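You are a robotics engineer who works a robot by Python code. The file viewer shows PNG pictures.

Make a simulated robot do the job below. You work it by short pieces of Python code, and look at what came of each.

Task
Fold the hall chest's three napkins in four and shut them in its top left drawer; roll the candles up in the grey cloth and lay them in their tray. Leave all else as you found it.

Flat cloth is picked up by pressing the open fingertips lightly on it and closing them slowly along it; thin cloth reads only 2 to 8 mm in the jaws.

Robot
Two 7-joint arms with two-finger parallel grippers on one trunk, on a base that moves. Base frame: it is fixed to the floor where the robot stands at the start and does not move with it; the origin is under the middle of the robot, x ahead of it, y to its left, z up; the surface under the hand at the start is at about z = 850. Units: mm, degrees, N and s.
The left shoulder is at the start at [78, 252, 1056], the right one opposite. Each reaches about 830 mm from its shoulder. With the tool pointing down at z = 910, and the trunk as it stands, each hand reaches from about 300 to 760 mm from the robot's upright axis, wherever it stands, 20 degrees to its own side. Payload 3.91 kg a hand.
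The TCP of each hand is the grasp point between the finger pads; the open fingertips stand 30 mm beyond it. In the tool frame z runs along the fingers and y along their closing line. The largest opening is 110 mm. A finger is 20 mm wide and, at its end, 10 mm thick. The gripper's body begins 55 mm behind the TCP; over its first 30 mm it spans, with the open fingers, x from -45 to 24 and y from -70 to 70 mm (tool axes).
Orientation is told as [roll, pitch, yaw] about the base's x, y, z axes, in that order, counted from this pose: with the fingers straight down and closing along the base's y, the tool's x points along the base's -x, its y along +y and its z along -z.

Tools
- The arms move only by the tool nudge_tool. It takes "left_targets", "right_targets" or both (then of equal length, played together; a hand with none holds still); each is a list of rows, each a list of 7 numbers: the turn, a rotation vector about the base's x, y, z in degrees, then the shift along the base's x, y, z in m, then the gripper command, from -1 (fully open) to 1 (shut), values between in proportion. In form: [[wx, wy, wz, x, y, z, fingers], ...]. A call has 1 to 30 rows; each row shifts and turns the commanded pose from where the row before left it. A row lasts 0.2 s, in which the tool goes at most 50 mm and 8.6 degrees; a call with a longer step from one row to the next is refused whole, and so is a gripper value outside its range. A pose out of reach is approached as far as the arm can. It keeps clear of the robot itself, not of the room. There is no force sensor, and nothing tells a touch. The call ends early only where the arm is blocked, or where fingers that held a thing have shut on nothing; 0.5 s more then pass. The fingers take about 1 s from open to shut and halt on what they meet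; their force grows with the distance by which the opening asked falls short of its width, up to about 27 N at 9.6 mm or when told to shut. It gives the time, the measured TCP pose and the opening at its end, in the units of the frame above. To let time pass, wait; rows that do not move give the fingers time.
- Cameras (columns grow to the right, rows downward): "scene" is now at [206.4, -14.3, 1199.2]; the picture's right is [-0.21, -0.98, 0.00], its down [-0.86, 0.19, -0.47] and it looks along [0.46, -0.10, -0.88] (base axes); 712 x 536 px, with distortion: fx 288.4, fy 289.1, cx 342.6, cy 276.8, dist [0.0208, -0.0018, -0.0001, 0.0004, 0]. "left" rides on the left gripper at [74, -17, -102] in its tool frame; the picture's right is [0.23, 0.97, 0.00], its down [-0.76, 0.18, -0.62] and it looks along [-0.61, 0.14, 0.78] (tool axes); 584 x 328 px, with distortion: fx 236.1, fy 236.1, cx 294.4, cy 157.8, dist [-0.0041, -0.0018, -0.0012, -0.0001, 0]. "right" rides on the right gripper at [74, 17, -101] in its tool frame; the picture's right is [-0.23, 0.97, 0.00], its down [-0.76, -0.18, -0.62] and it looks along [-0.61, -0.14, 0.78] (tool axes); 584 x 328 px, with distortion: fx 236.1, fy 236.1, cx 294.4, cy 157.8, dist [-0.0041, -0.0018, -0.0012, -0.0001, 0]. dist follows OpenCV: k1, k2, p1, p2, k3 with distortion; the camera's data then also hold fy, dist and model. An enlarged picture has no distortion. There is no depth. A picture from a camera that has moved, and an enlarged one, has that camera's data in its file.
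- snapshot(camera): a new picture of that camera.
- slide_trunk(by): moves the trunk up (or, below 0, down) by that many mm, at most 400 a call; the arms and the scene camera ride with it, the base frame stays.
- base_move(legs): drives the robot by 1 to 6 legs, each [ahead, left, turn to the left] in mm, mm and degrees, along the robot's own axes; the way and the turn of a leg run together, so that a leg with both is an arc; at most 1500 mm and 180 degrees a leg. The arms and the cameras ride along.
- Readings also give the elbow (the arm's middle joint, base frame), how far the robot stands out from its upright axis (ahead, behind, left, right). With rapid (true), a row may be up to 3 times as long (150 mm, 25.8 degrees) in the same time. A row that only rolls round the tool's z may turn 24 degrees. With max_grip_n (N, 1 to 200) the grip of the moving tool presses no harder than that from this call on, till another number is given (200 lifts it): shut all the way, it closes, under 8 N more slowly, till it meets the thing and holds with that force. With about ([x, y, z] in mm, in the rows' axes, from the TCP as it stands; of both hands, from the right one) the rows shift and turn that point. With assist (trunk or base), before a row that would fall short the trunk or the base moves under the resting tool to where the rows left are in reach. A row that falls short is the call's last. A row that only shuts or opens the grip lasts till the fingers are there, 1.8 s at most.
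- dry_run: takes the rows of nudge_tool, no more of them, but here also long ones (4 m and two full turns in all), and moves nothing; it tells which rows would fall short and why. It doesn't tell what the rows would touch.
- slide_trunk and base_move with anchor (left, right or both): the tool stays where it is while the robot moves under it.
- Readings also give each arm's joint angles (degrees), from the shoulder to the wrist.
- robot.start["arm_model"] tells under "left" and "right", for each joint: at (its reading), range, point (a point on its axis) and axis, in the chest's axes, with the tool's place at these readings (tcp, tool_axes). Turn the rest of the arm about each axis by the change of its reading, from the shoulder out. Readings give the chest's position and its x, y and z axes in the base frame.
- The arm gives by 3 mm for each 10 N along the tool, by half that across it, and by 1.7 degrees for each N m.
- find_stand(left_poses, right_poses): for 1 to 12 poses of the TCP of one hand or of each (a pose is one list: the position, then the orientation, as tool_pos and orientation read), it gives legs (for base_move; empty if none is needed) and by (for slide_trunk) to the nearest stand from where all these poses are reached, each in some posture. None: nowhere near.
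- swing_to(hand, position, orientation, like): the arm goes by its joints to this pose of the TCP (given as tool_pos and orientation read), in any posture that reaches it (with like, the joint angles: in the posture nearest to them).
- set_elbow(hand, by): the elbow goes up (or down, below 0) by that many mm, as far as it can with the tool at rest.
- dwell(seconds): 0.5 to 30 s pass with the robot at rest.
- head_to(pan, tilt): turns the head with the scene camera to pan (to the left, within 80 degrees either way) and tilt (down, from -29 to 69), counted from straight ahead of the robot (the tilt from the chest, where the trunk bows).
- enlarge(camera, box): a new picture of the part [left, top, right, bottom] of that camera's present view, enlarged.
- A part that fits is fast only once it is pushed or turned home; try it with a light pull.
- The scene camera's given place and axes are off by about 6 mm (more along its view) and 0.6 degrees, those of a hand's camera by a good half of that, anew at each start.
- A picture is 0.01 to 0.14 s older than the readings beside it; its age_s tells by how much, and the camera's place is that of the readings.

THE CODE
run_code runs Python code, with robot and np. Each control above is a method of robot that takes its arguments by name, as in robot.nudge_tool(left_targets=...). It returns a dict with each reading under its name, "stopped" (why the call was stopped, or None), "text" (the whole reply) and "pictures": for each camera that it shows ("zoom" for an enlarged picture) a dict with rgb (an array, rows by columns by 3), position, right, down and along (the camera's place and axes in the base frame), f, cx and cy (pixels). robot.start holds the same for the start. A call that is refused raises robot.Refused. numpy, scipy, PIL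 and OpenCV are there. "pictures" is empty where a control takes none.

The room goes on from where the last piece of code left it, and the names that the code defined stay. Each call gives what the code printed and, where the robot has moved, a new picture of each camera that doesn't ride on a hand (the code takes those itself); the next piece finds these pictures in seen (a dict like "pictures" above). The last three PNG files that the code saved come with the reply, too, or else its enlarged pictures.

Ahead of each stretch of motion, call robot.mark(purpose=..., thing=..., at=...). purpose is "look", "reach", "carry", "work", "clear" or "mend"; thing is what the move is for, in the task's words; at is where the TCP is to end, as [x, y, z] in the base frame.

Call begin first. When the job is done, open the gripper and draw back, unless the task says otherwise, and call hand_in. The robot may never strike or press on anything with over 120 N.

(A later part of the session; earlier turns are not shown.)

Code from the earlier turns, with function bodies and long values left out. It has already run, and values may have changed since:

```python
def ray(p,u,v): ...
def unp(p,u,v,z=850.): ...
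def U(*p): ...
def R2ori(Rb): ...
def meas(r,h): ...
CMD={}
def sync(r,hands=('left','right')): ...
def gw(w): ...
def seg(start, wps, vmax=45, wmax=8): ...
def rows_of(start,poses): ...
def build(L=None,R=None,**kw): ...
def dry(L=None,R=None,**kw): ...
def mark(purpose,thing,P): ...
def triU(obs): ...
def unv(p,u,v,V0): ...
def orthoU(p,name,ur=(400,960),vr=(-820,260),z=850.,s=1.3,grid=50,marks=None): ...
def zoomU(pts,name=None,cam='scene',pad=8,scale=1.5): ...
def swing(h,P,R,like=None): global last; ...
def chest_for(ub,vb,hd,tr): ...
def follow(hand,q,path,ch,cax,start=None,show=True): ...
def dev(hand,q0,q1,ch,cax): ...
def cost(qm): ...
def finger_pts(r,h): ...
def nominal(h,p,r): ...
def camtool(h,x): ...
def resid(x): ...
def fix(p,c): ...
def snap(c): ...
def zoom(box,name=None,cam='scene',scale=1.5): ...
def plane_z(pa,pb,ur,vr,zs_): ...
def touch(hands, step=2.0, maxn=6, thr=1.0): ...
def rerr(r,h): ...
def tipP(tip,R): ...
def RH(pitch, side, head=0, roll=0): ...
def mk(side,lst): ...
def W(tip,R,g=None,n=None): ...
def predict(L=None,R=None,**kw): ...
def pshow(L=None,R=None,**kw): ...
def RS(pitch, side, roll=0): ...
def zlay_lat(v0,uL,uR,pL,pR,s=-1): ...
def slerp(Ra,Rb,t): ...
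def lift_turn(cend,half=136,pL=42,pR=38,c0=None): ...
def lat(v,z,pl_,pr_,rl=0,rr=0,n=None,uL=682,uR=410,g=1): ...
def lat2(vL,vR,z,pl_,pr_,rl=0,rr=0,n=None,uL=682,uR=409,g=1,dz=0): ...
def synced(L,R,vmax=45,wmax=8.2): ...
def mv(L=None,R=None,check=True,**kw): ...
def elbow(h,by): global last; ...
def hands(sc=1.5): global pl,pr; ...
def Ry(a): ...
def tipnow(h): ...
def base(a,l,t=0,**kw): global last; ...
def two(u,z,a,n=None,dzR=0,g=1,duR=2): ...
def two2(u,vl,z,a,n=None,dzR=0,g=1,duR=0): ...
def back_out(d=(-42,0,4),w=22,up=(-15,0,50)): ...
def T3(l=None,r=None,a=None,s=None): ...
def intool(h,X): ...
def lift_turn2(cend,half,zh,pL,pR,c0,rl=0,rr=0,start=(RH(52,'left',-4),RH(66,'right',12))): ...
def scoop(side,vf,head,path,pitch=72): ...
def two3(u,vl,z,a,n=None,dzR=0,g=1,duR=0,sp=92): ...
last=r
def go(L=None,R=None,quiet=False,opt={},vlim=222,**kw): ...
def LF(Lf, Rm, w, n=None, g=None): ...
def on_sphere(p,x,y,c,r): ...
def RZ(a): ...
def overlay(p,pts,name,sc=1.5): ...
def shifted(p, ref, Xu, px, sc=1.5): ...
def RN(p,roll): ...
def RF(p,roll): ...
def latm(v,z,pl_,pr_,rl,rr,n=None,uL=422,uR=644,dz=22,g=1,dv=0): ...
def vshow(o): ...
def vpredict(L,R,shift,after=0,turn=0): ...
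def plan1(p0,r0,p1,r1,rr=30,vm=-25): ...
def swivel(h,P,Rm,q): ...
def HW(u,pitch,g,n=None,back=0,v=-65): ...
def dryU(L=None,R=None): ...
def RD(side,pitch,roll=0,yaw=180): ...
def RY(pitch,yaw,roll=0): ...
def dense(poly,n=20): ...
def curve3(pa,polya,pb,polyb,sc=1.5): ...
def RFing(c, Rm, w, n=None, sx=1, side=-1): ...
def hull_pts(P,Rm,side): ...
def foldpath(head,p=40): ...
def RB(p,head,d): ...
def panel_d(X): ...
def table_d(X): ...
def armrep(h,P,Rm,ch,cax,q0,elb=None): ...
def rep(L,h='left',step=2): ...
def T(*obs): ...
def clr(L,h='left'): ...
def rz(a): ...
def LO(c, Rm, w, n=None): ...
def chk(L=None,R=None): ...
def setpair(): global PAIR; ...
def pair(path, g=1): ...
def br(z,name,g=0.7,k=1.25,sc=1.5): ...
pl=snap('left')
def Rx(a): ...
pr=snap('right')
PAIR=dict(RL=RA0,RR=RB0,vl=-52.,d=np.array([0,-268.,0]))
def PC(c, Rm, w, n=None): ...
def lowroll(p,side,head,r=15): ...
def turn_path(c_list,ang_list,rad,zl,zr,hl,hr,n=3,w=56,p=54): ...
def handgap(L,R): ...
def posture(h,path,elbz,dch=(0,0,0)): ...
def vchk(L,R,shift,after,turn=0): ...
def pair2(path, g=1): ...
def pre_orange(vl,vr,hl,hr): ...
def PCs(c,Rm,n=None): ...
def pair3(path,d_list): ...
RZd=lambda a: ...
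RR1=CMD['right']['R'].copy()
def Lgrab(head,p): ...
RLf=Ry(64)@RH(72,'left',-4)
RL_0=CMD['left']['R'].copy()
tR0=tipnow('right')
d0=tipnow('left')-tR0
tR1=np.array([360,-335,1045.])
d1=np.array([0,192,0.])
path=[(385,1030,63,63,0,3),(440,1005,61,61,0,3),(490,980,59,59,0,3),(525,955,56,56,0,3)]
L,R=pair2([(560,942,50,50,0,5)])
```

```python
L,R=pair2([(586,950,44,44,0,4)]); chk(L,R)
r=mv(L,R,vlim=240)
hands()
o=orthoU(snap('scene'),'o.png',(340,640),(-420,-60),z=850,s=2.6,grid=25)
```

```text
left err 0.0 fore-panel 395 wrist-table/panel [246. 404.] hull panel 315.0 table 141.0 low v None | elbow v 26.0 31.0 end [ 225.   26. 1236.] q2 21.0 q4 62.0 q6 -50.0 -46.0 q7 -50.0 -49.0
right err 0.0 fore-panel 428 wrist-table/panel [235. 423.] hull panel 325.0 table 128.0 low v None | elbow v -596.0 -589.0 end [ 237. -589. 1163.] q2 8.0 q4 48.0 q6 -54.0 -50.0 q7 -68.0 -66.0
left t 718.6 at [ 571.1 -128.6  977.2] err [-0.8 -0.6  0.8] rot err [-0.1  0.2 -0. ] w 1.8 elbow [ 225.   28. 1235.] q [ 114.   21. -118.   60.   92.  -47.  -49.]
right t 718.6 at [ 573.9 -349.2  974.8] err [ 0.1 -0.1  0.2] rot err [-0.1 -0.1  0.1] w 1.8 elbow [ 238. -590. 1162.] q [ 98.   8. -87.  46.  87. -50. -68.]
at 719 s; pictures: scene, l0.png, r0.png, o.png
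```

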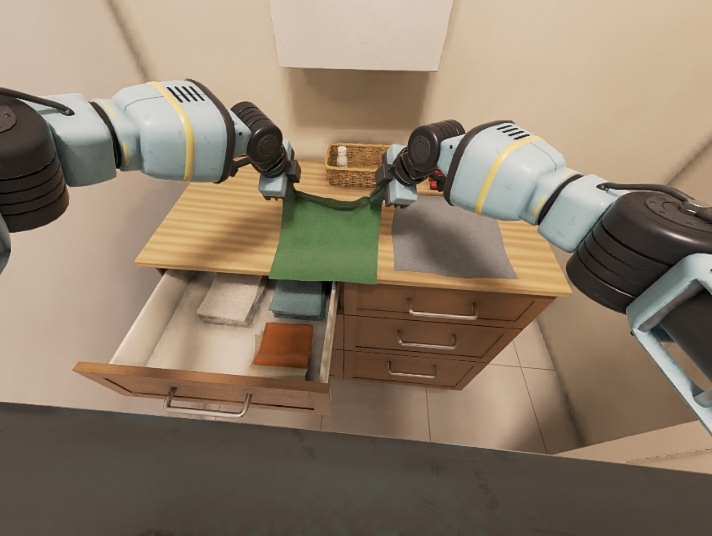

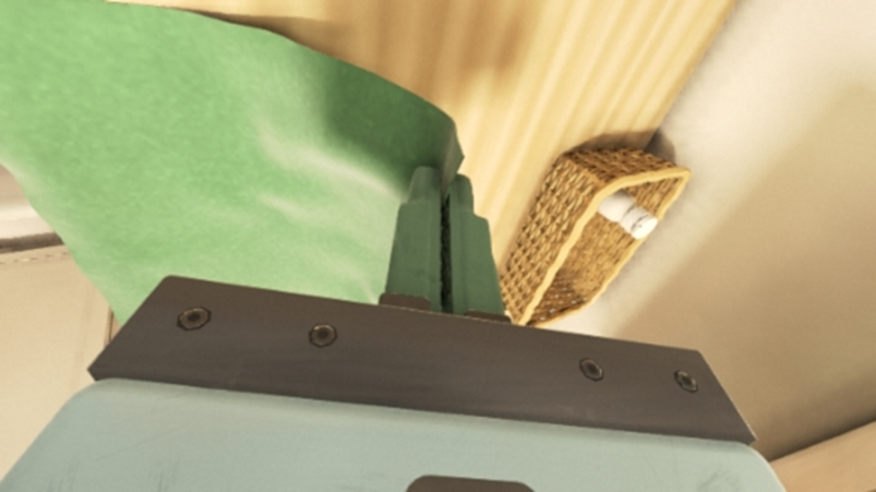

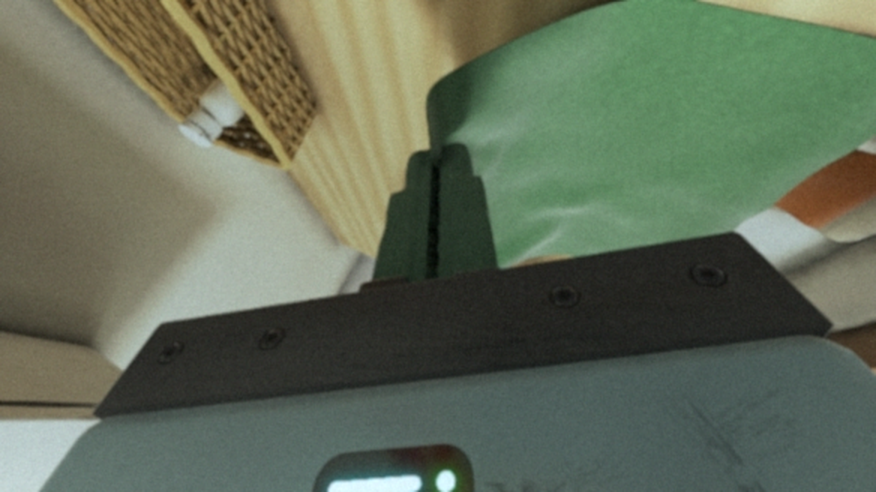

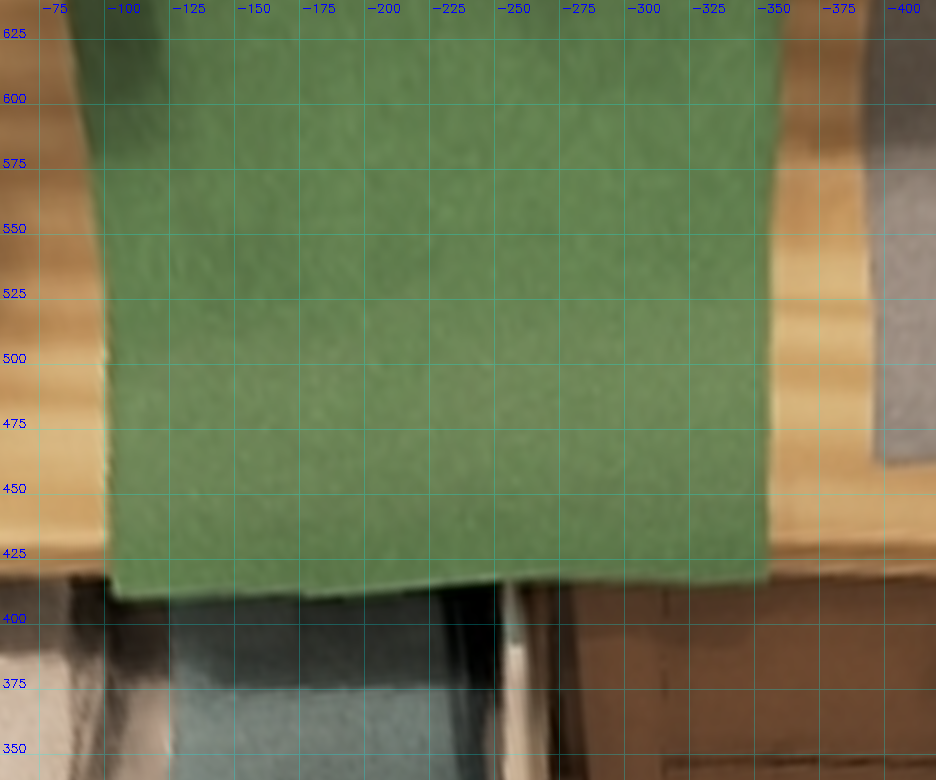

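```python
PAIR.update(d=np.array([3,-210.,0]))
L,R=pair2([(545,948,42,0,2,3),(497,916,28,0,4,4),(455,886,15,0,5,4)]); chk(L,R)
r=mv(L,R,vlim=240)
hands()
z=zoomU([(370,-60,850),(570,-400,900),(370,-400,850),(570,-60,900)],'z1.png')
```

```text
left err 0.0 fore-panel 212 wrist-table/panel [167. 191.] hull panel 128.0 table 77.0 low v None | elbow v 40.0 133.0 end [ 167.  133. 1165.] q2 23.0 q4 109.0 q6 -58.0 -42.0 q7 -44.0 18.0
right err 0.0 fore-panel 272 wrist-table/panel [153. 233.] hull panel 164.0 table 57.0 low v None | elbow v -702.0 -609.0 end [ 175. -702. 1061.] q2 11.0 q4 98.0 q6 -49.0 -43.0 q7 -62.0 -12.0
left t 721.6 at [ 429.  -124.5  903. ] err [-0.9 -1.5  0.7] rot err [-0.1 -0.1  0.2] w 1.8 elbow [ 168.  131. 1167.] q [ 100.   41. -119.  109.    5.  -58.   18.]
right t 721.6 at [ 436.  -347.8  902. ] err [ 0.6 -0.8  0.4] rot err [0.2 0.  0. ] w 1.8 elbow [ 180. -703. 1071.] q [ 80.  28. -92.  98.   7. -46.  -9.]
at 722 s; pictures: scene, l0.png, r0.png, z1.png
```

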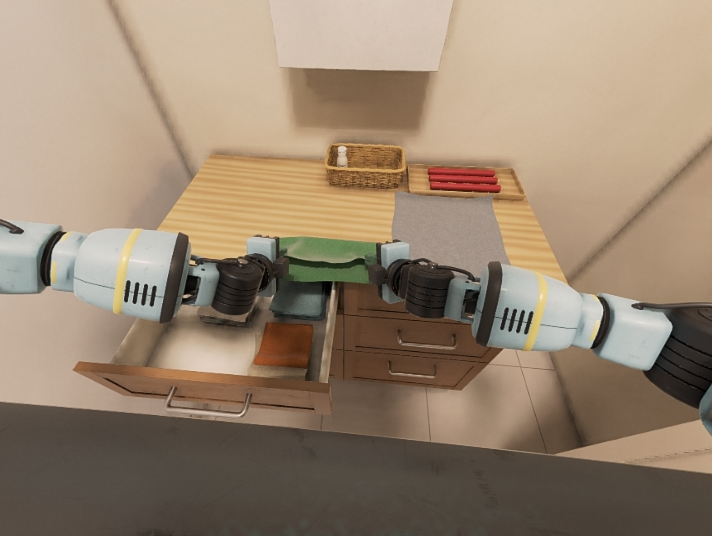

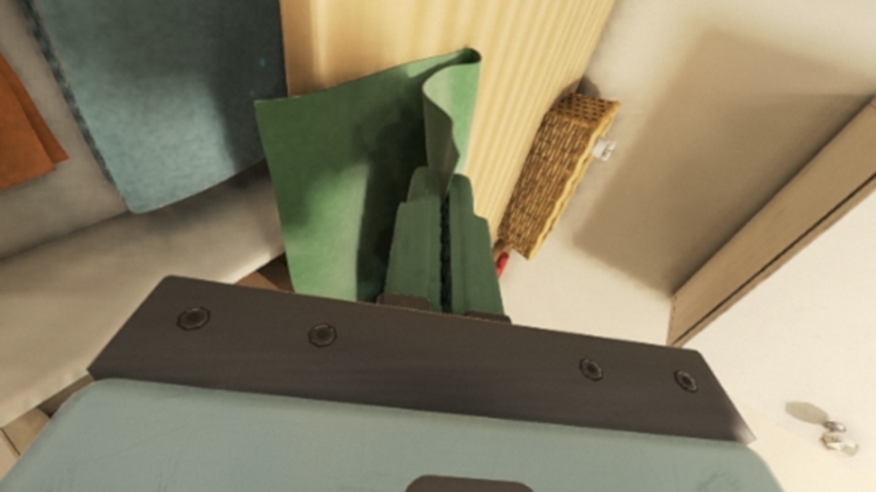

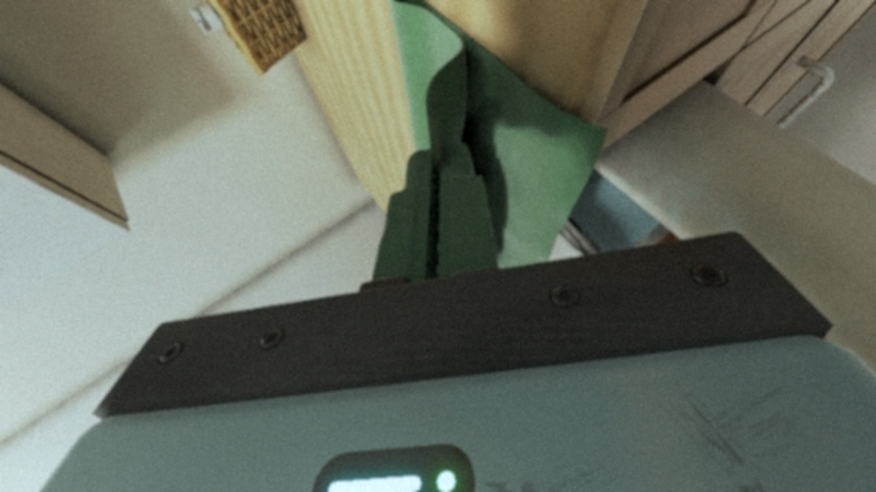

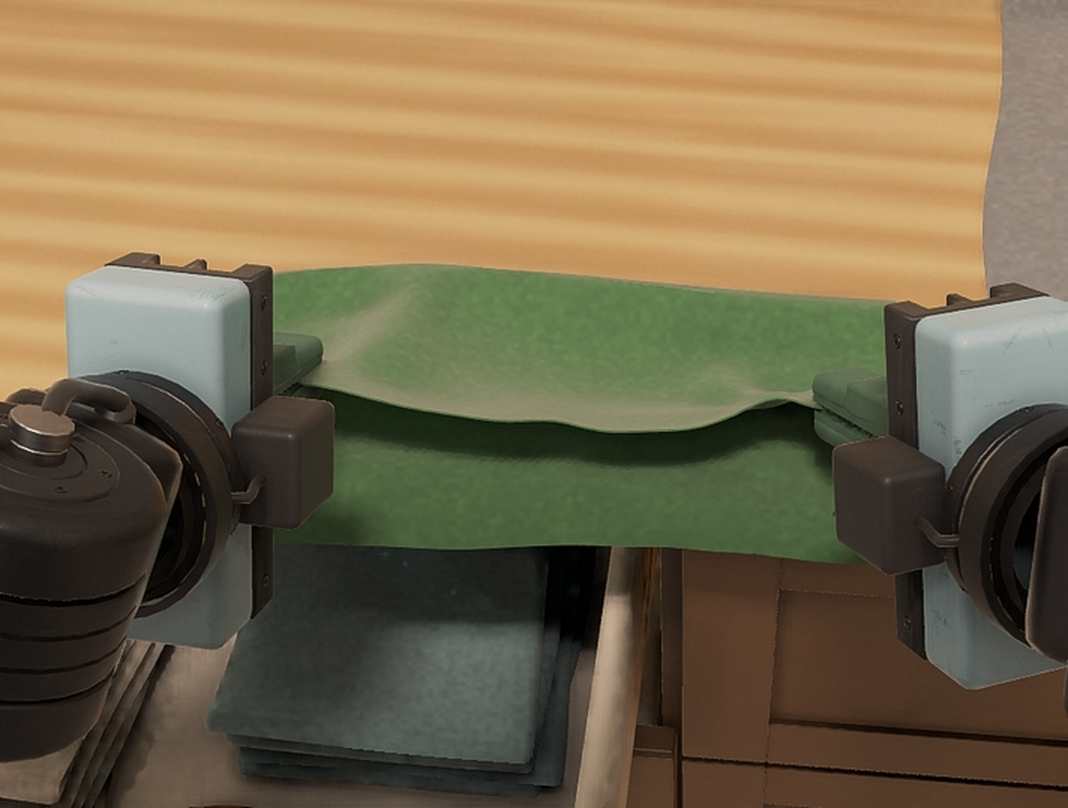

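```python
fl=U(unp(pl,255/1.5,101/1.5,846)); fr=U(unp(pr,605/1.5,128/1.5,847)); print(fl.round(),fr.round())
PAIR.update(d=np.array([fr[0]+13-(fl[0]+15),-212.,0]))
L,R=pair2([(438,874,10,0,6,2),(fl[0]+15,863,6,0,6,3)]); chk(L,R)
r=mv(L,R,vlim=240)
zl=zoom([200,20,360,170],'zl.png','left'); zr=zoom([220,0,400,150],'zr.png','right')
z=zoomU([(370,-60,850),(570,-400,900),(370,-400,850),(570,-60,900)],'z1.png')
print(tipnow('left'),tipnow('right'))
```

```text
[404. -94. 846.] [ 420. -363.  847.]
left err 0.0 fore-panel 154 wrist-table/panel [166. 125.] hull panel 74.0 table 86.0 low v None | elbow v 134.0 137.0 end [ 154.  137. 1128.] q2 42.0 q4 112.0 q6 -67.0 -60.0 q7 21.0 27.0
right err 0.0 fore-panel 235 wrist-table/panel [145. 187.] hull panel 133.0 table 61.0 low v None | elbow v -706.0 -703.0 end [ 152. -706. 1029.] q2 28.0 q4 100.0 q6 -48.0 -46.0 q7 -7.0 -3.0
left t 723.7 at [ 390.7 -122.5  875.9] err [-0.8 -0.5  0.7] rot err [0.3 0.4 0.2] w 1.8 elbow [ 156.  136. 1130.] q [  92.   42. -121.  112.  -14.  -68.   26.]
right t 723.7 at [ 408.2 -349.   875.5] err [ 0.3 -0.9  0.6] rot err [-0.   0.2  0.2] w 1.8 elbow [ 154. -708. 1032.] q [ 71.  29. -91. 100. -14. -48.  -2.]
[ 418.79181751 -124.          863.        ] [ 432.6326567 -336.         863.       ]
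at 724 s; pictures: scene, zl.png, zr.png, z1.png
```

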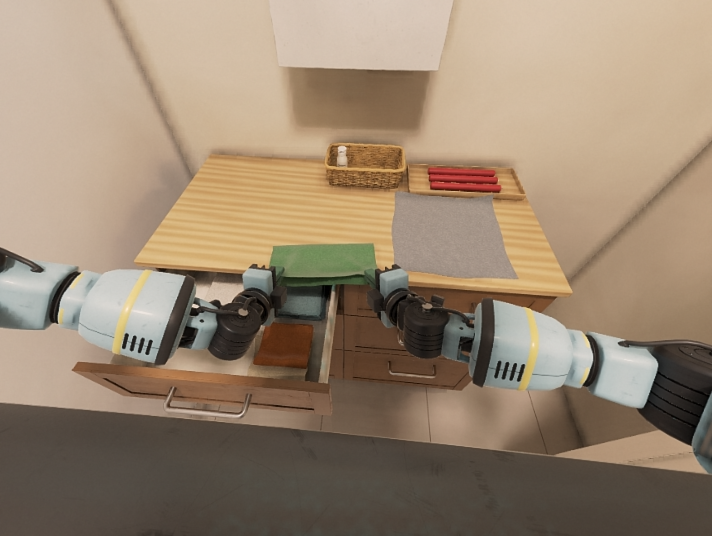

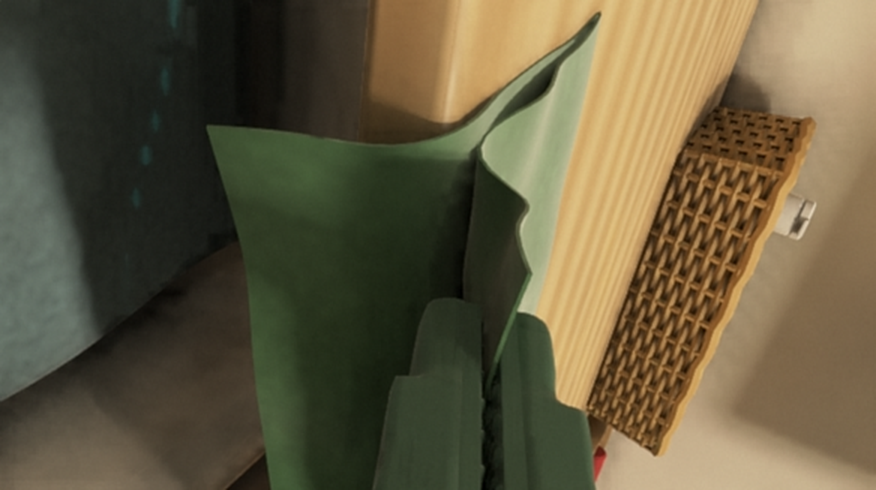

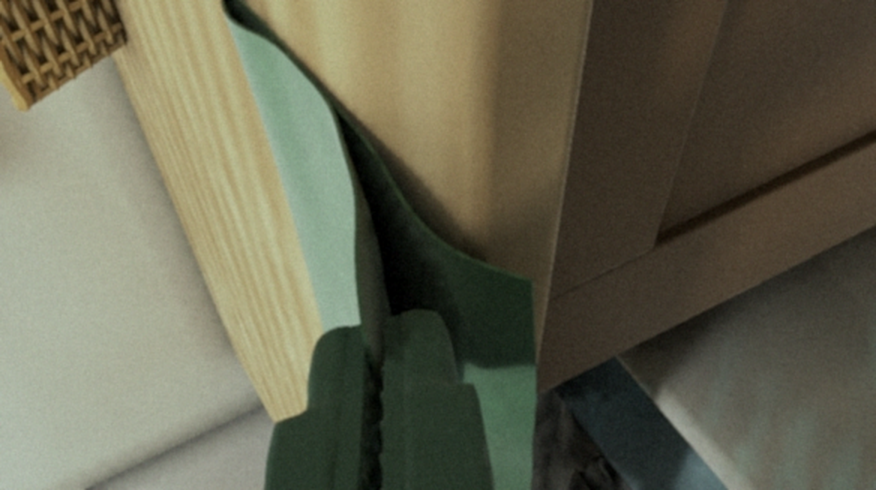

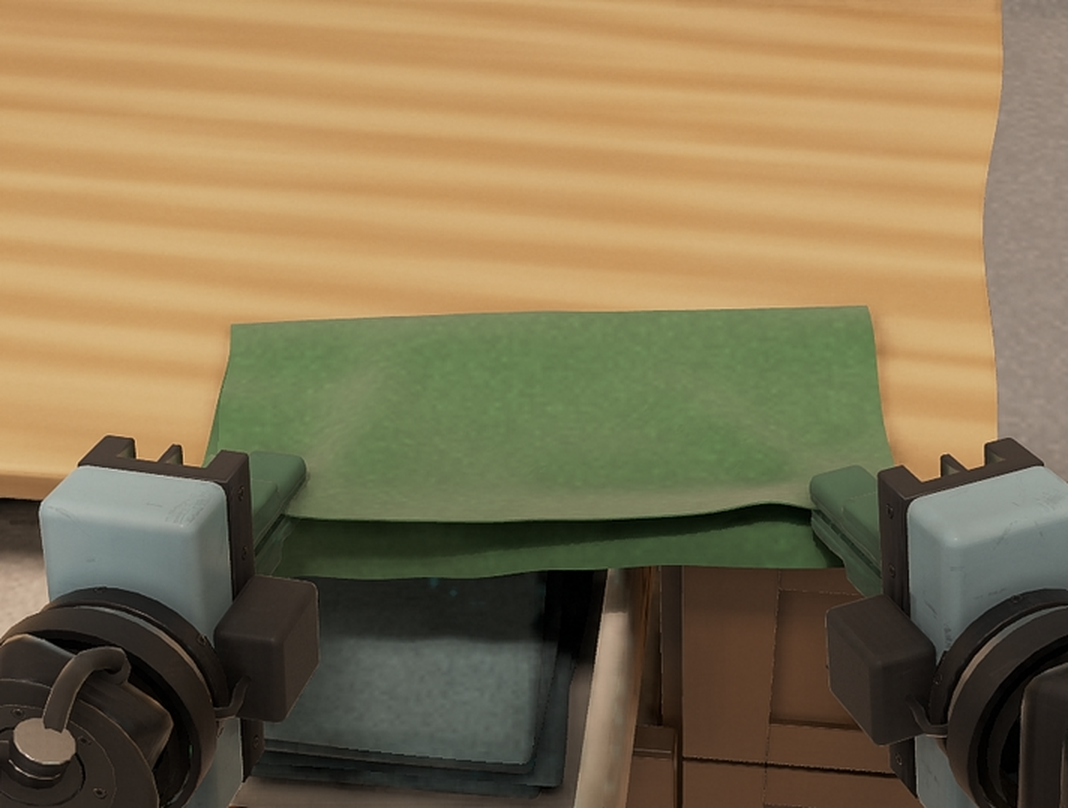

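```python
ptsL=[(208,126),(300,134),(390,144),(440,135),(480,105),(540,62),(598,15)]
A=np.array([unv(zl,x/1.5,y/1.5,-95) for x,y in ptsL]); print(A.round(), np.linalg.norm(np.diff(A,axis=0),axis=1).sum())
ptsT=[(598,15),(555,75),(482,150),(527,207),(530,272)]
A=np.array([unv(zl,x/1.5,y/1.5,-97) for x,y in ptsT]); print(A.round(), np.linalg.norm(np.diff(A,axis=0),axis=1).sum())
ptsR=[(531,281),(470,257),(425,215),(385,160),(330,100),(228,5)]
A=np.array([unv(zr,x/1.5,y/1.5,-363) for x,y in ptsR]); print(A.round(), np.linalg.norm(np.diff(A,axis=0),axis=1).sum())
for x,y,zz in [(232,324,852),(868,306,852),(300,517,864),(810,507,864),(550,520,857),(300,578,835),(830,568,843),(550,570,842)]: print((x,y),U(unp(z,x/1.5,y/1.5,zz)).round())
```

```text
[[402. -95. 814.]
 [412. -95. 825.]
 [421. -95. 837.]
 [433. -95. 841.]
 [455. -95. 839.]
 [497. -95. 836.]
 [565. -95. 829.]] 174.85105886106905
[[575. -97. 826.]
 [498. -97. 840.]
 [438. -97. 848.]
 [422. -97. 864.]
 [402. -97. 873.]] 183.17406008377424
[[ 417. -363.  844.]
 [ 426. -363.  850.]
 [ 438. -363.  851.]
 [ 453. -363.  851.]
 [ 473. -363.  852.]
 [ 512. -363.  856.]] 96.45206424509087
(232, 324) [512. -91. 852.]
(868, 306) [ 545. -345.  852.]
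(300, 517) [ 408. -143.  864.]
(810, 507) [ 429. -326.  864.]
(550, 520) [ 420. -232.  857.]
(300, 578) [ 402. -140.  835.]
(830, 568) [ 418. -335.  843.]
(550, 570) [ 409. -233.  842.]
at 724 s; pictures: none, as the robot has not moved
```

```python
mark('mend','green napkin',(420,-230,875))
PAIR.update(d=np.array([0,-212.,0]))
L,R=pair2([(450,905,14,0,6,2),(520,955,32,0,5,4),(604,952,42,0,4,5)]); chk(L,R)
r=mv(L,R,vlim=240)
hands()
o=orthoU(snap('scene'),'o.png',(340,640),(-420,-60),z=850,s=2.6,grid=25)
```

```text
left err 0.0 fore-panel 189 wrist-table/panel [176. 163.] hull panel 102.0 table 90.0 low v None | elbow v 24.0 139.0 end [ 227.   24. 1217.] q2 21.0 q4 113.0 q6 -63.0 -43.0 q7 -52.0 23.0
right err 0.0 fore-panel 258 wrist-table/panel [159. 212.] hull panel 147.0 table 73.0 low v None | elbow v -710.0 -571.0 end [ 237. -571. 1156.] q2 5.0 q4 102.0 q6 -51.0 -44.0 q7 -73.0 -6.0
left t 726.7 at [ 588.2 -124.4  978.3] err [-0.8 -0.4  0.4] rot err [ 0.2  0.2 -0. ] w 1.8 elbow [ 227.   20. 1225.] q [ 112.   20. -115.   56.   91.  -46.  -52.]
right t 726.7 at [ 591.3 -350.5  975.9] err [ 0.3 -0.4 -0.3] rot err [ 0.2  0.  -0.1] w 1.8 elbow [ 238. -572. 1161.] q [ 98.   5. -86.  38.  89. -49. -74.]
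at 727 s; pictures: scene, l0.png, r0.png, o.png
```

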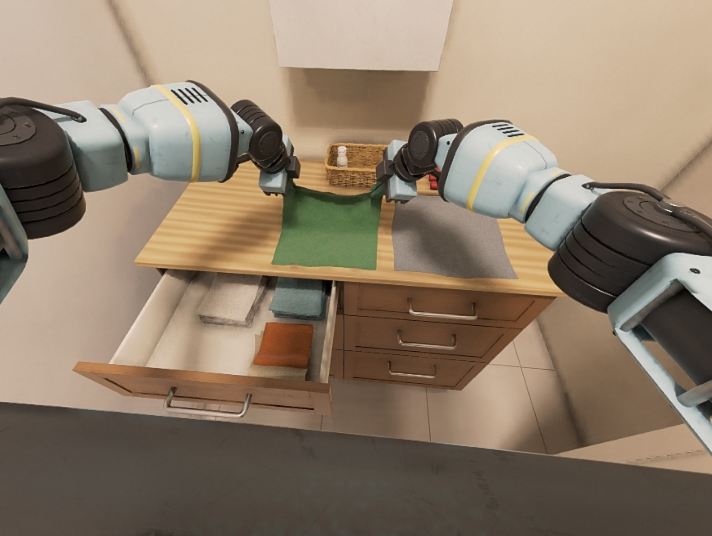

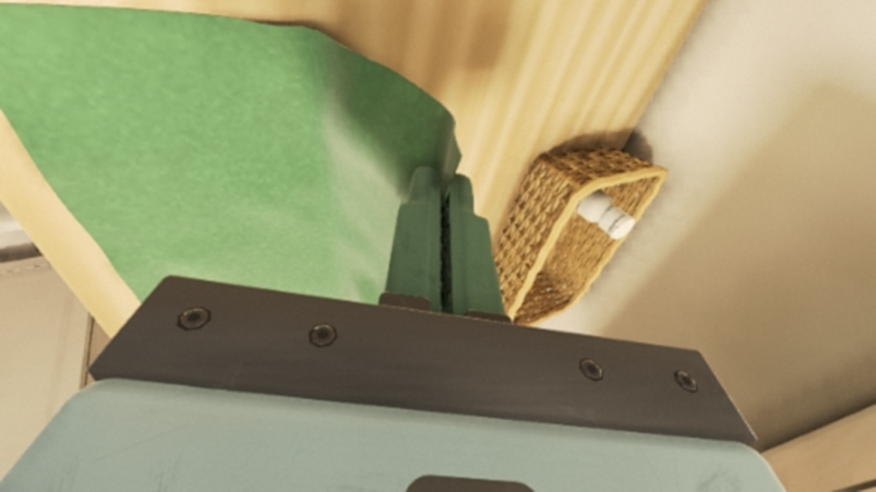

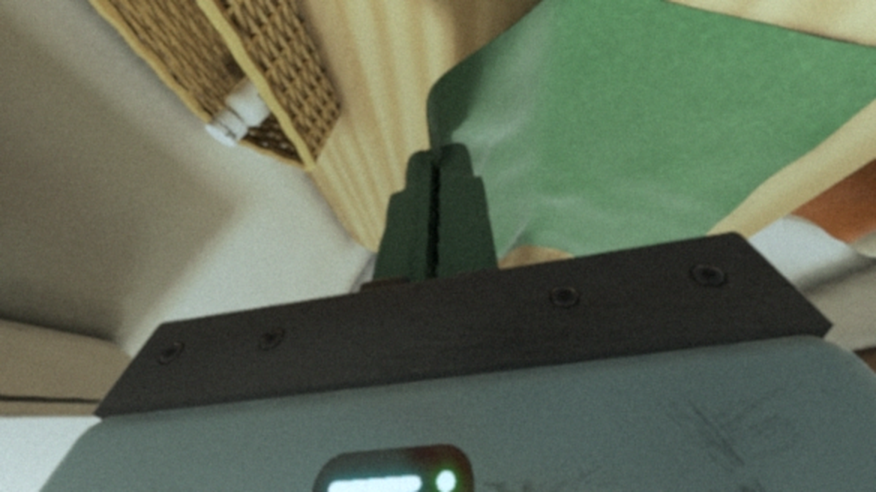

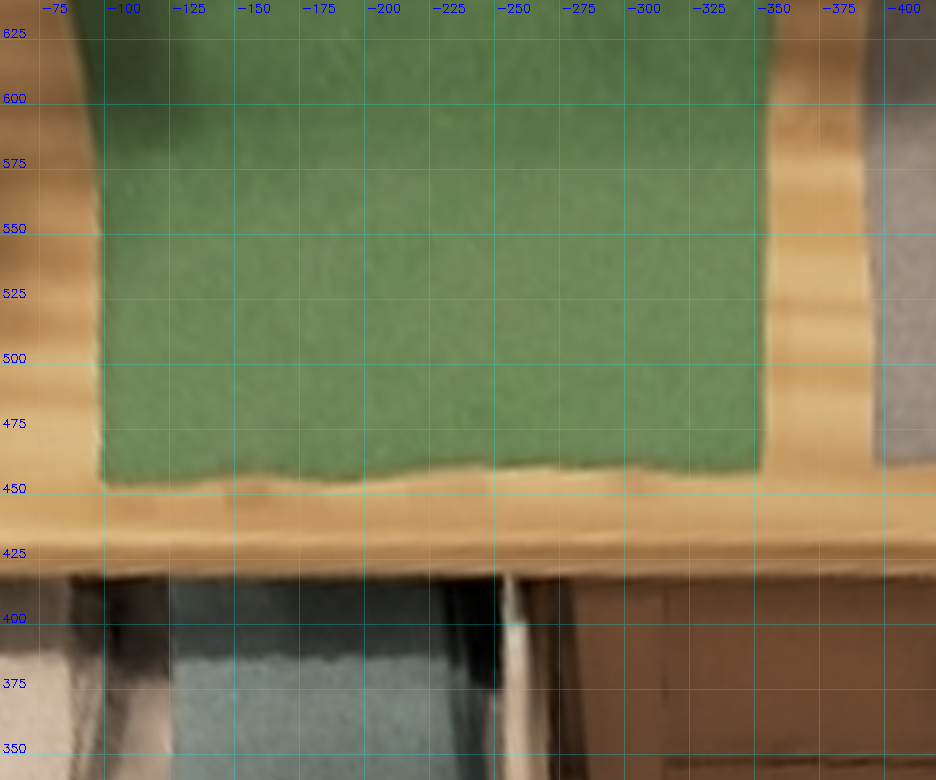

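```python
PAIR.update(d=np.array([8,-212.,0]))
L,R=pair2([(575,950,38,0,5,2),(530,936,29,0,6,3),(488,909,20,0,7,3),(470,887,15,0,7,2)]); chk(L,R)
mark('work','green napkin',(440,-230,878))
r=mv(L,R,vlim=240)
zl=zoom([180,20,360,170],'zl.png','left'); zr=zoom([220,0,420,150],'zr.png','right')
z=zoomU([(400,-60,850),(610,-400,900),(400,-400,850),(610,-60,900)],'z1.png')
```

```text
left err 0.0 fore-panel 216 wrist-table/panel [158. 201.] hull panel 141.0 table 68.0 low v None | elbow v 39.0 132.0 end [ 167.  132. 1160.] q2 23.0 q4 106.0 q6 -56.0 -41.0 q7 -43.0 15.0
right err 0.0 fore-panel 278 wrist-table/panel [143. 246.] hull panel 178.0 table 43.0 low v None | elbow v -695.0 -596.0 end [ 179. -695. 1062.] q2 9.0 q4 94.0 q6 -46.0 -40.0 q7 -66.0 -15.0
left t 729.4 at [ 443.9 -122.1  904.3] err [-1.  -1.1  1. ] rot err [ 0.1  0.3 -0. ] w 1.8 elbow [ 171.  129. 1167.] q [ 100.   41. -118.  106.    6.  -55.   16.]
right t 729.4 at [ 455.9 -349.1  904. ] err [ 0.5 -2.   1.4] rot err [ 0.3 -0.   0.1] w 1.8 elbow [ 188. -698. 1081.] q [ 82.  27. -93.  94.   9. -43.  -8.]
at 730 s; pictures: scene, zl.png, zr.png, z1.png
```

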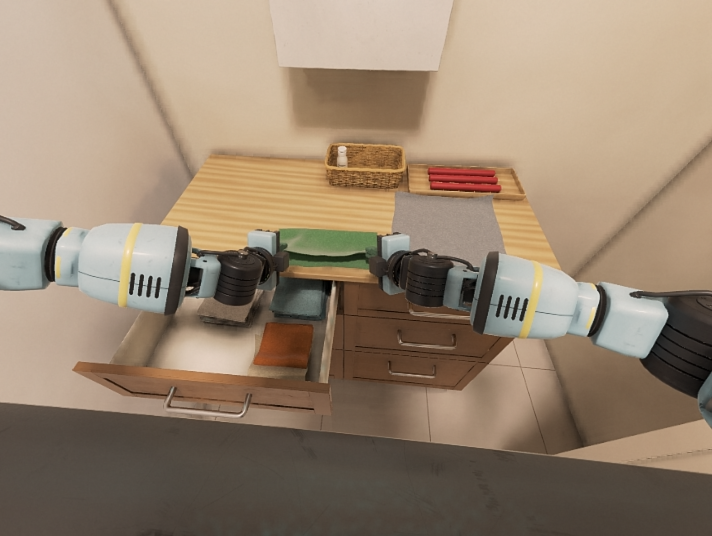

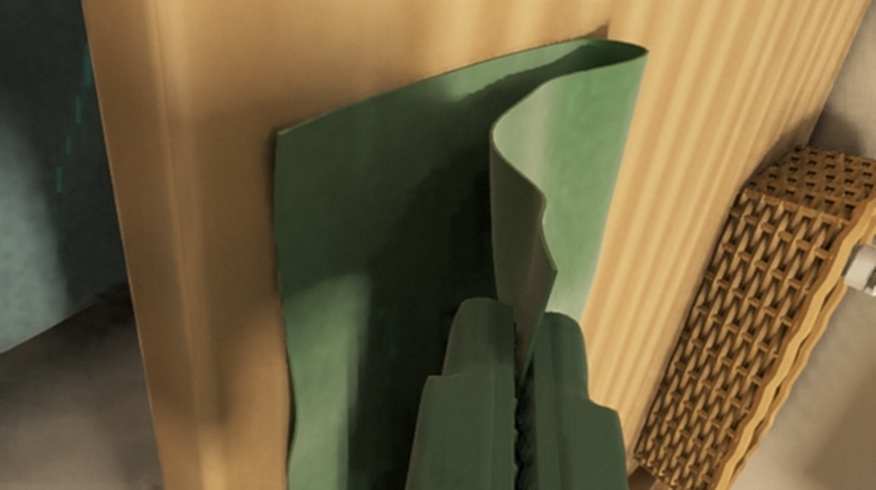

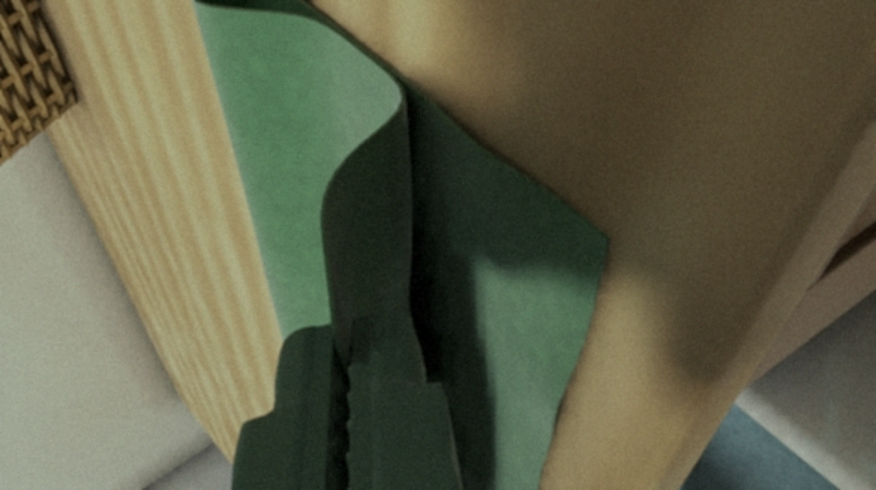

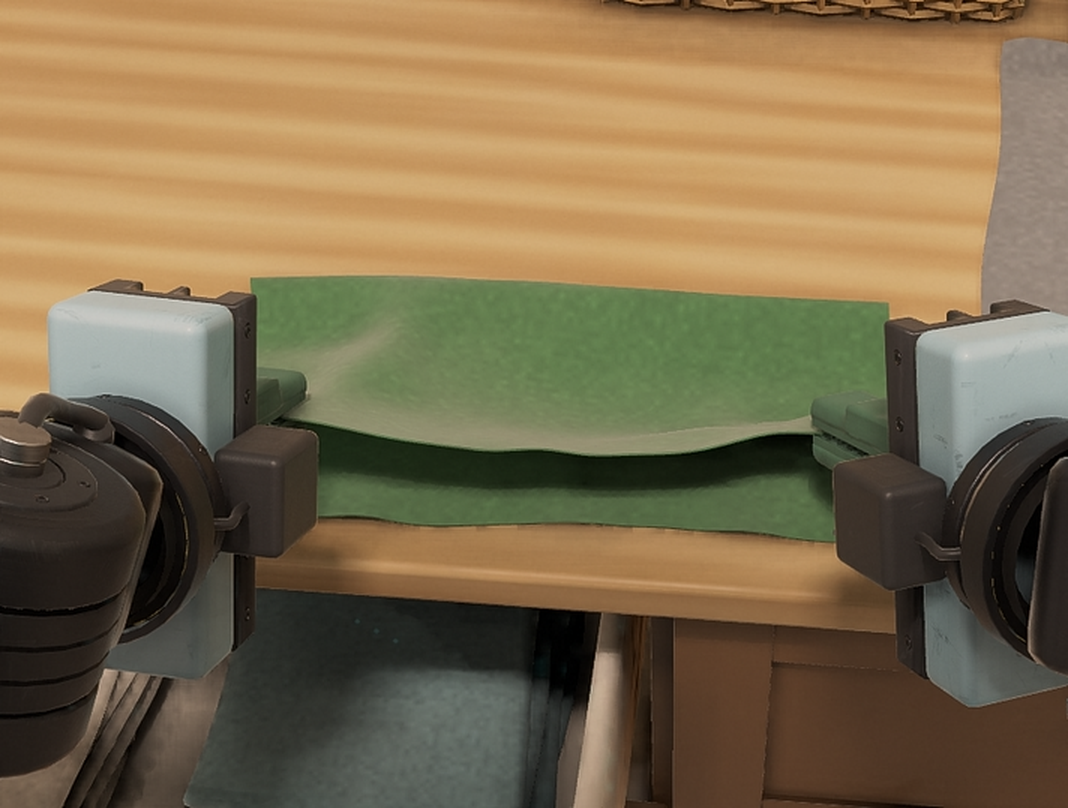

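```python
fl=U(unp(zl,277/1.5,131/1.5,850)); fr=U(unp(zr,608/1.5,238/1.5,850)); print(fl.round(),fr.round())
def injaw(p,x,y,h):
    d=U(ray(p,x/1.5,y/1.5)); o=U(p['position']); P,Rm=meas(last,h); ol=Rm.T@(o-P); dl=Rm.T@d; return ol,dl,P,Rm
for p,x,y,h,v0 in [(zl,555,272,'left',-95),(zl,540,195,'left',-95),(zr,322,215,'right',-360)]:
    print(h,[unv(p,x/1.5,y/1.5,v0+dv).round() for dv in (-6,0,6)])
print(tipnow('left'),tipnow('right'))
for x,y,zz in [(252,278,862),(888,303,862),(295,418,888),(808,432,888),(600,455,872),(600,523,850),(320,515,850),(830,541,850)]: print((x,y),U(unp(z,x/1.5,y/1.5,zz)).round())
```

```text
[444. -92. 850.] [ 457. -360.  850.]
left [array([ 461., -101.,  895.]), array([451., -95., 899.]), array([441., -89., 904.])]
left [array([ 483., -101.,  878.]), array([471., -95., 884.]), array([459., -89., 890.])]
right [array([ 485., -366.,  885.]), array([ 491., -360.,  881.]), array([ 497., -354.,  878.])]
[ 470. -123.  887.] [ 478. -335.  887.]
(252, 278) [566. -96. 862.]
(888, 303) [ 574. -353.  862.]
(295, 418) [ 467. -139.  888.]
(808, 432) [ 477. -324.  888.]
(600, 455) [ 473. -249.  872.]
(600, 523) [ 459. -250.  850.]
(320, 515) [ 454. -145.  850.]
(830, 541) [ 458. -335.  850.]
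at 730 s; pictures: none, as the robot has not moved
```

```python
PAIR.update(d=np.array([5,-212.,0]))
L,R=pair2([(459,882,14,0,8,2),(457,863,12,0,8,3)]); chk(L,R)
r=mv(L,R,vlim=240)
z=zoomU([(400,-60,850),(610,-400,900),(400,-400,850),(610,-60,900)],'z1.png')
zl=zoom([180,20,360,170],'zl.png','left'); zr=zoom([220,0,420,150],'zr.png','right')
```

```text
left err 0.0 fore-panel 181 wrist-table/panel [147. 162.] hull panel 115.0 table 67.0 low v None | elbow v 129.0 133.0 end [ 165.  129. 1142.] q2 41.0 q4 108.0 q6 -58.0 -56.0 q7 17.0 21.0
right err 0.0 fore-panel 252 wrist-table/panel [131. 215.] hull panel 155.0 table 48.0 low v None | elbow v -699.0 -696.0 end [ 175. -696. 1055.] q2 27.0 q4 96.0 q6 -45.0 -44.0 q7 -8.0 -5.0
left t 731.2 at [ 430.5 -121.1  878.6] err [-0.6 -1.1  0.6] rot err [ 0.1  0.1 -0.1] w 1.8 elbow [ 166.  129. 1144.] q [  96.   41. -119.  106.   -3.  -58.   22.]
right t 731.2 at [ 439.6 -346.6  877.2] err [ 1.  -0.5 -0.2] rot err [0.  0.1 0.2] w 1.8 elbow [ 174. -696. 1054.] q [ 77.  27. -92.  94.  -1. -44.  -6.]
at 731 s; pictures: scene, z1.png, zl.png, zr.png
```

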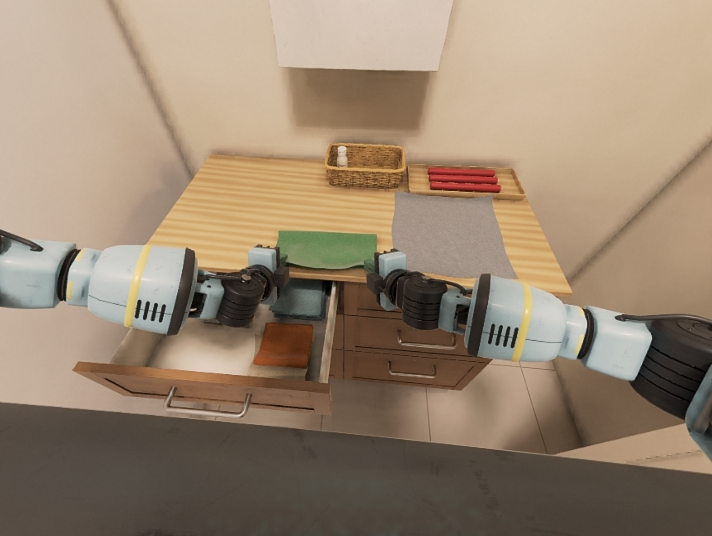

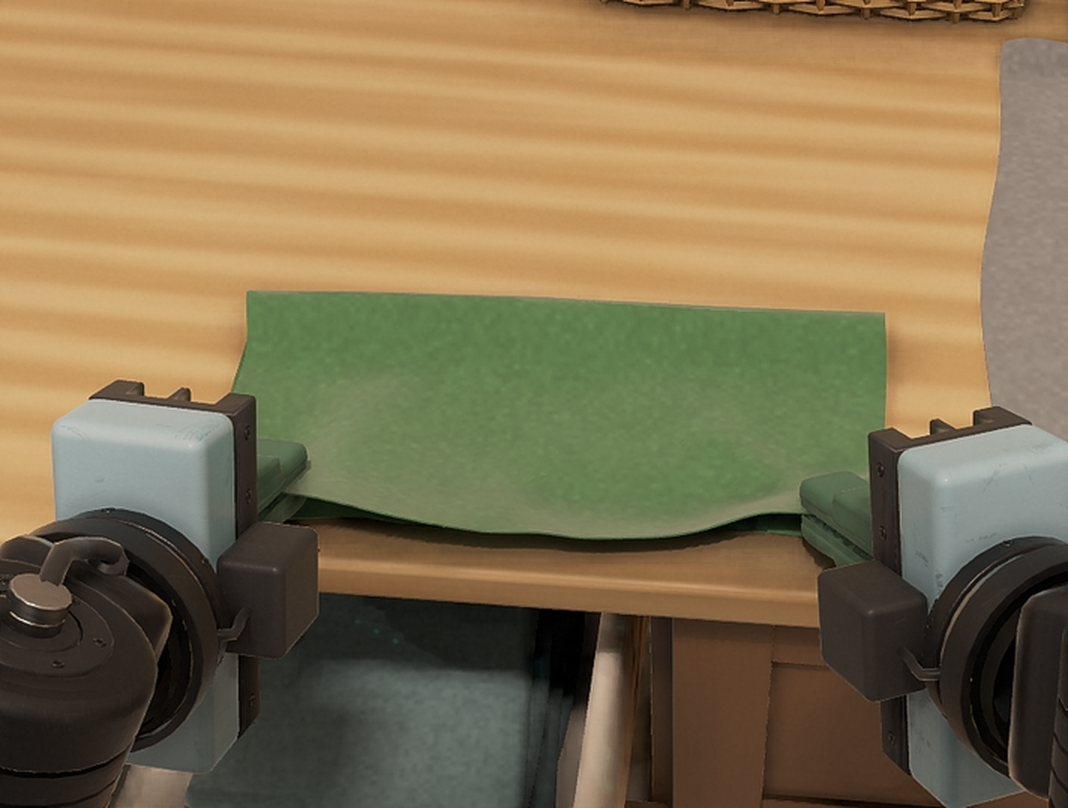

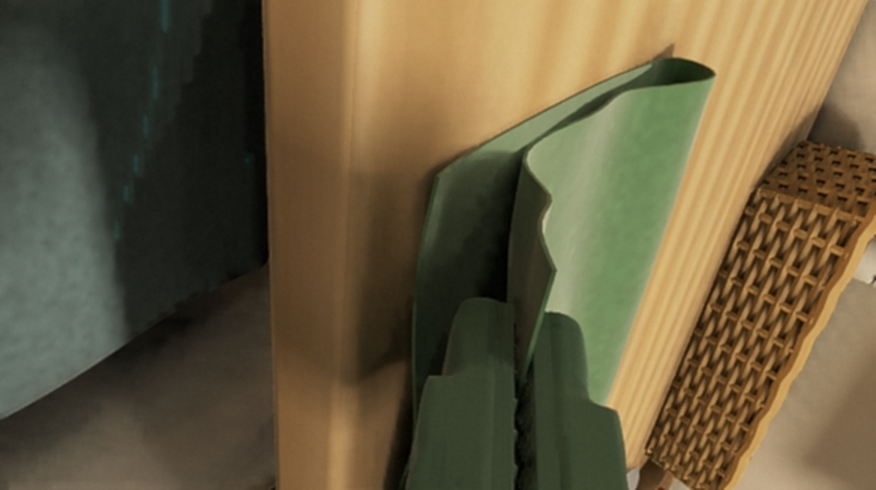

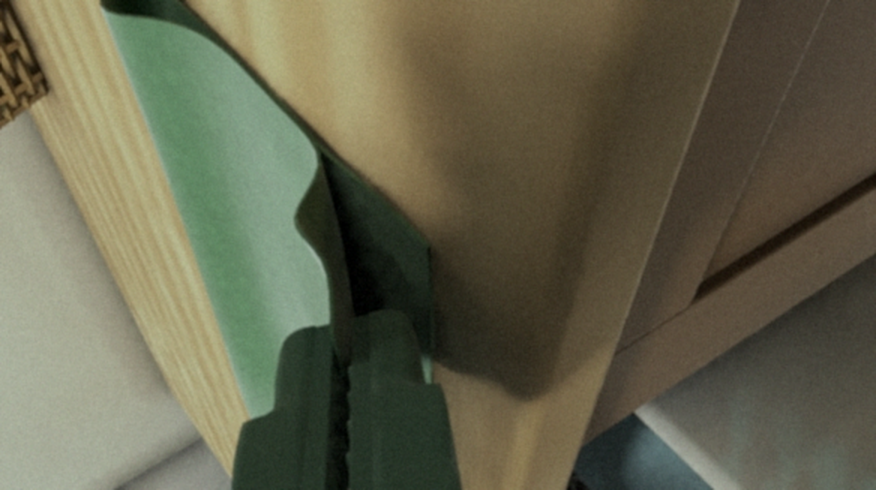

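```python
L=[];R=[]
for h,l in (('left',L),('right',R)):
    P,Rm=CMD[h]['P'],CMD[h]['R']; c=Rm[:,1]*np.sign(Rm[2,1]); P1=P+c*9
    l+=[(P1,Rm,gw(22),2),(P1-Rm[:,2]*16+[-14,0,0],Rm,gw(22),3),(P1-Rm[:,2]*16+[-24,0,42],Rm,gw(50),3)]
mark('clear','green napkin',(400,-230,935))
r=mv(L,R,vlim=240)
o=orthoU(snap('scene'),'o.png',(340,640),(-420,-60),z=852,s=2.6,grid=25)
for n in ['cs','an','hl','hr','zl','zr']:
    v=globals().get(n); print(n, v if not isinstance(v,dict) else 'pic')
```

```text
left t 733.3 at [ 397.1 -119.3  936. ] err [-0.6 -0.2  0.2] rot err [ 0.   0.1 -0.1] w 49.7 elbow [ 152.  154. 1176.] q [ 102.   46. -119.  119.    2.  -64.   17.]
right t 733.3 at [ 406.6 -352.5  934.9] err [ 0.2 -1.2 -0.1] rot err [0.  0.1 0.1] w 50.4 elbow [ 177. -722. 1081.] q [ 81.  32. -92. 108.   4. -53.  -7.]
cs [(515, -242), (535, -212), (556, -185), (562, -165), (558, -152), (549, -150)]
an [99, 83, 63, 43, 25, 17]
hl -32
hr 0
zl pic
zr pic
at 733 s; pictures: scene, o.png
```

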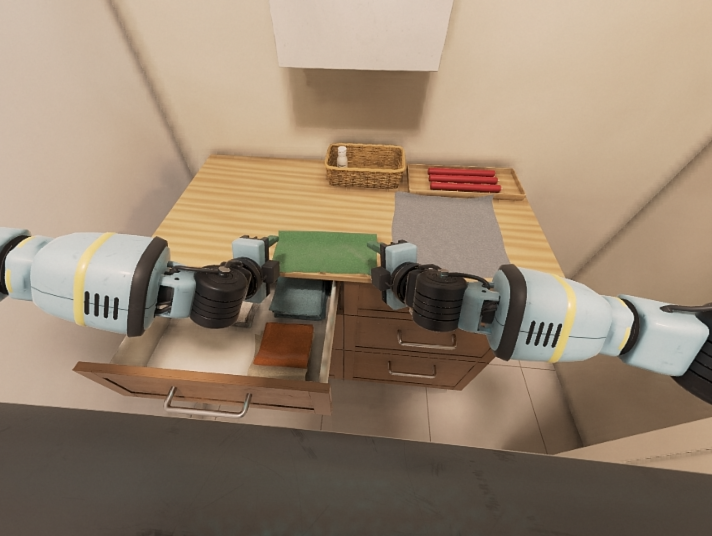

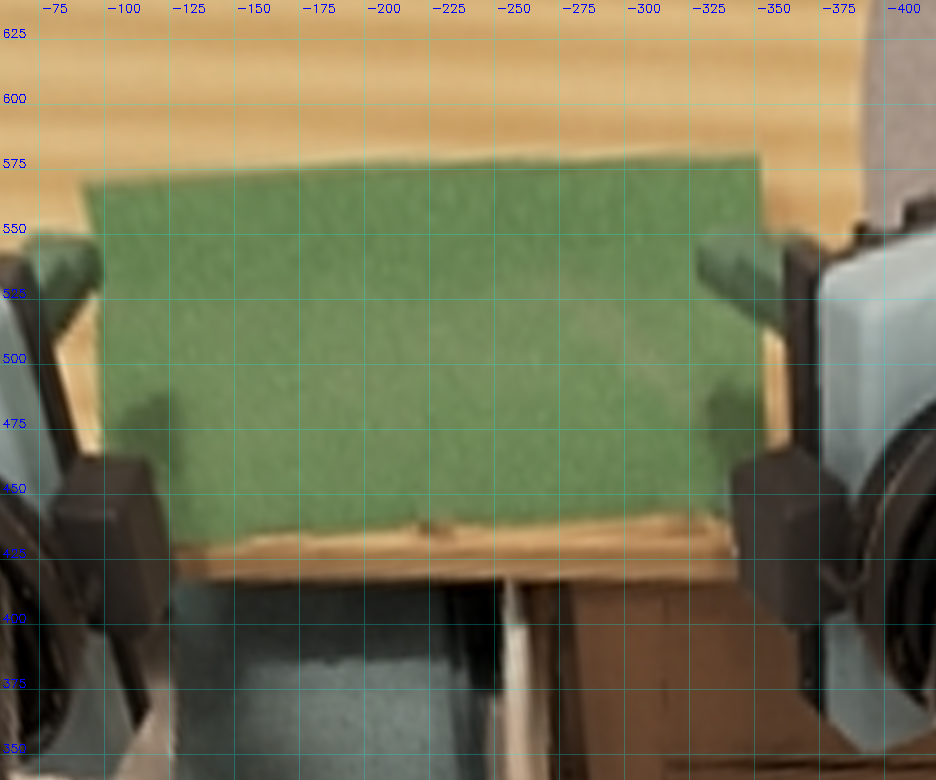

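```python
hands()
z=zoomU([(400,-60,850),(610,-400,900),(400,-400,850),(610,-60,900)],'z1.png')
```

```text
at 733 s; pictures: l0.png, r0.png, z1.png
```

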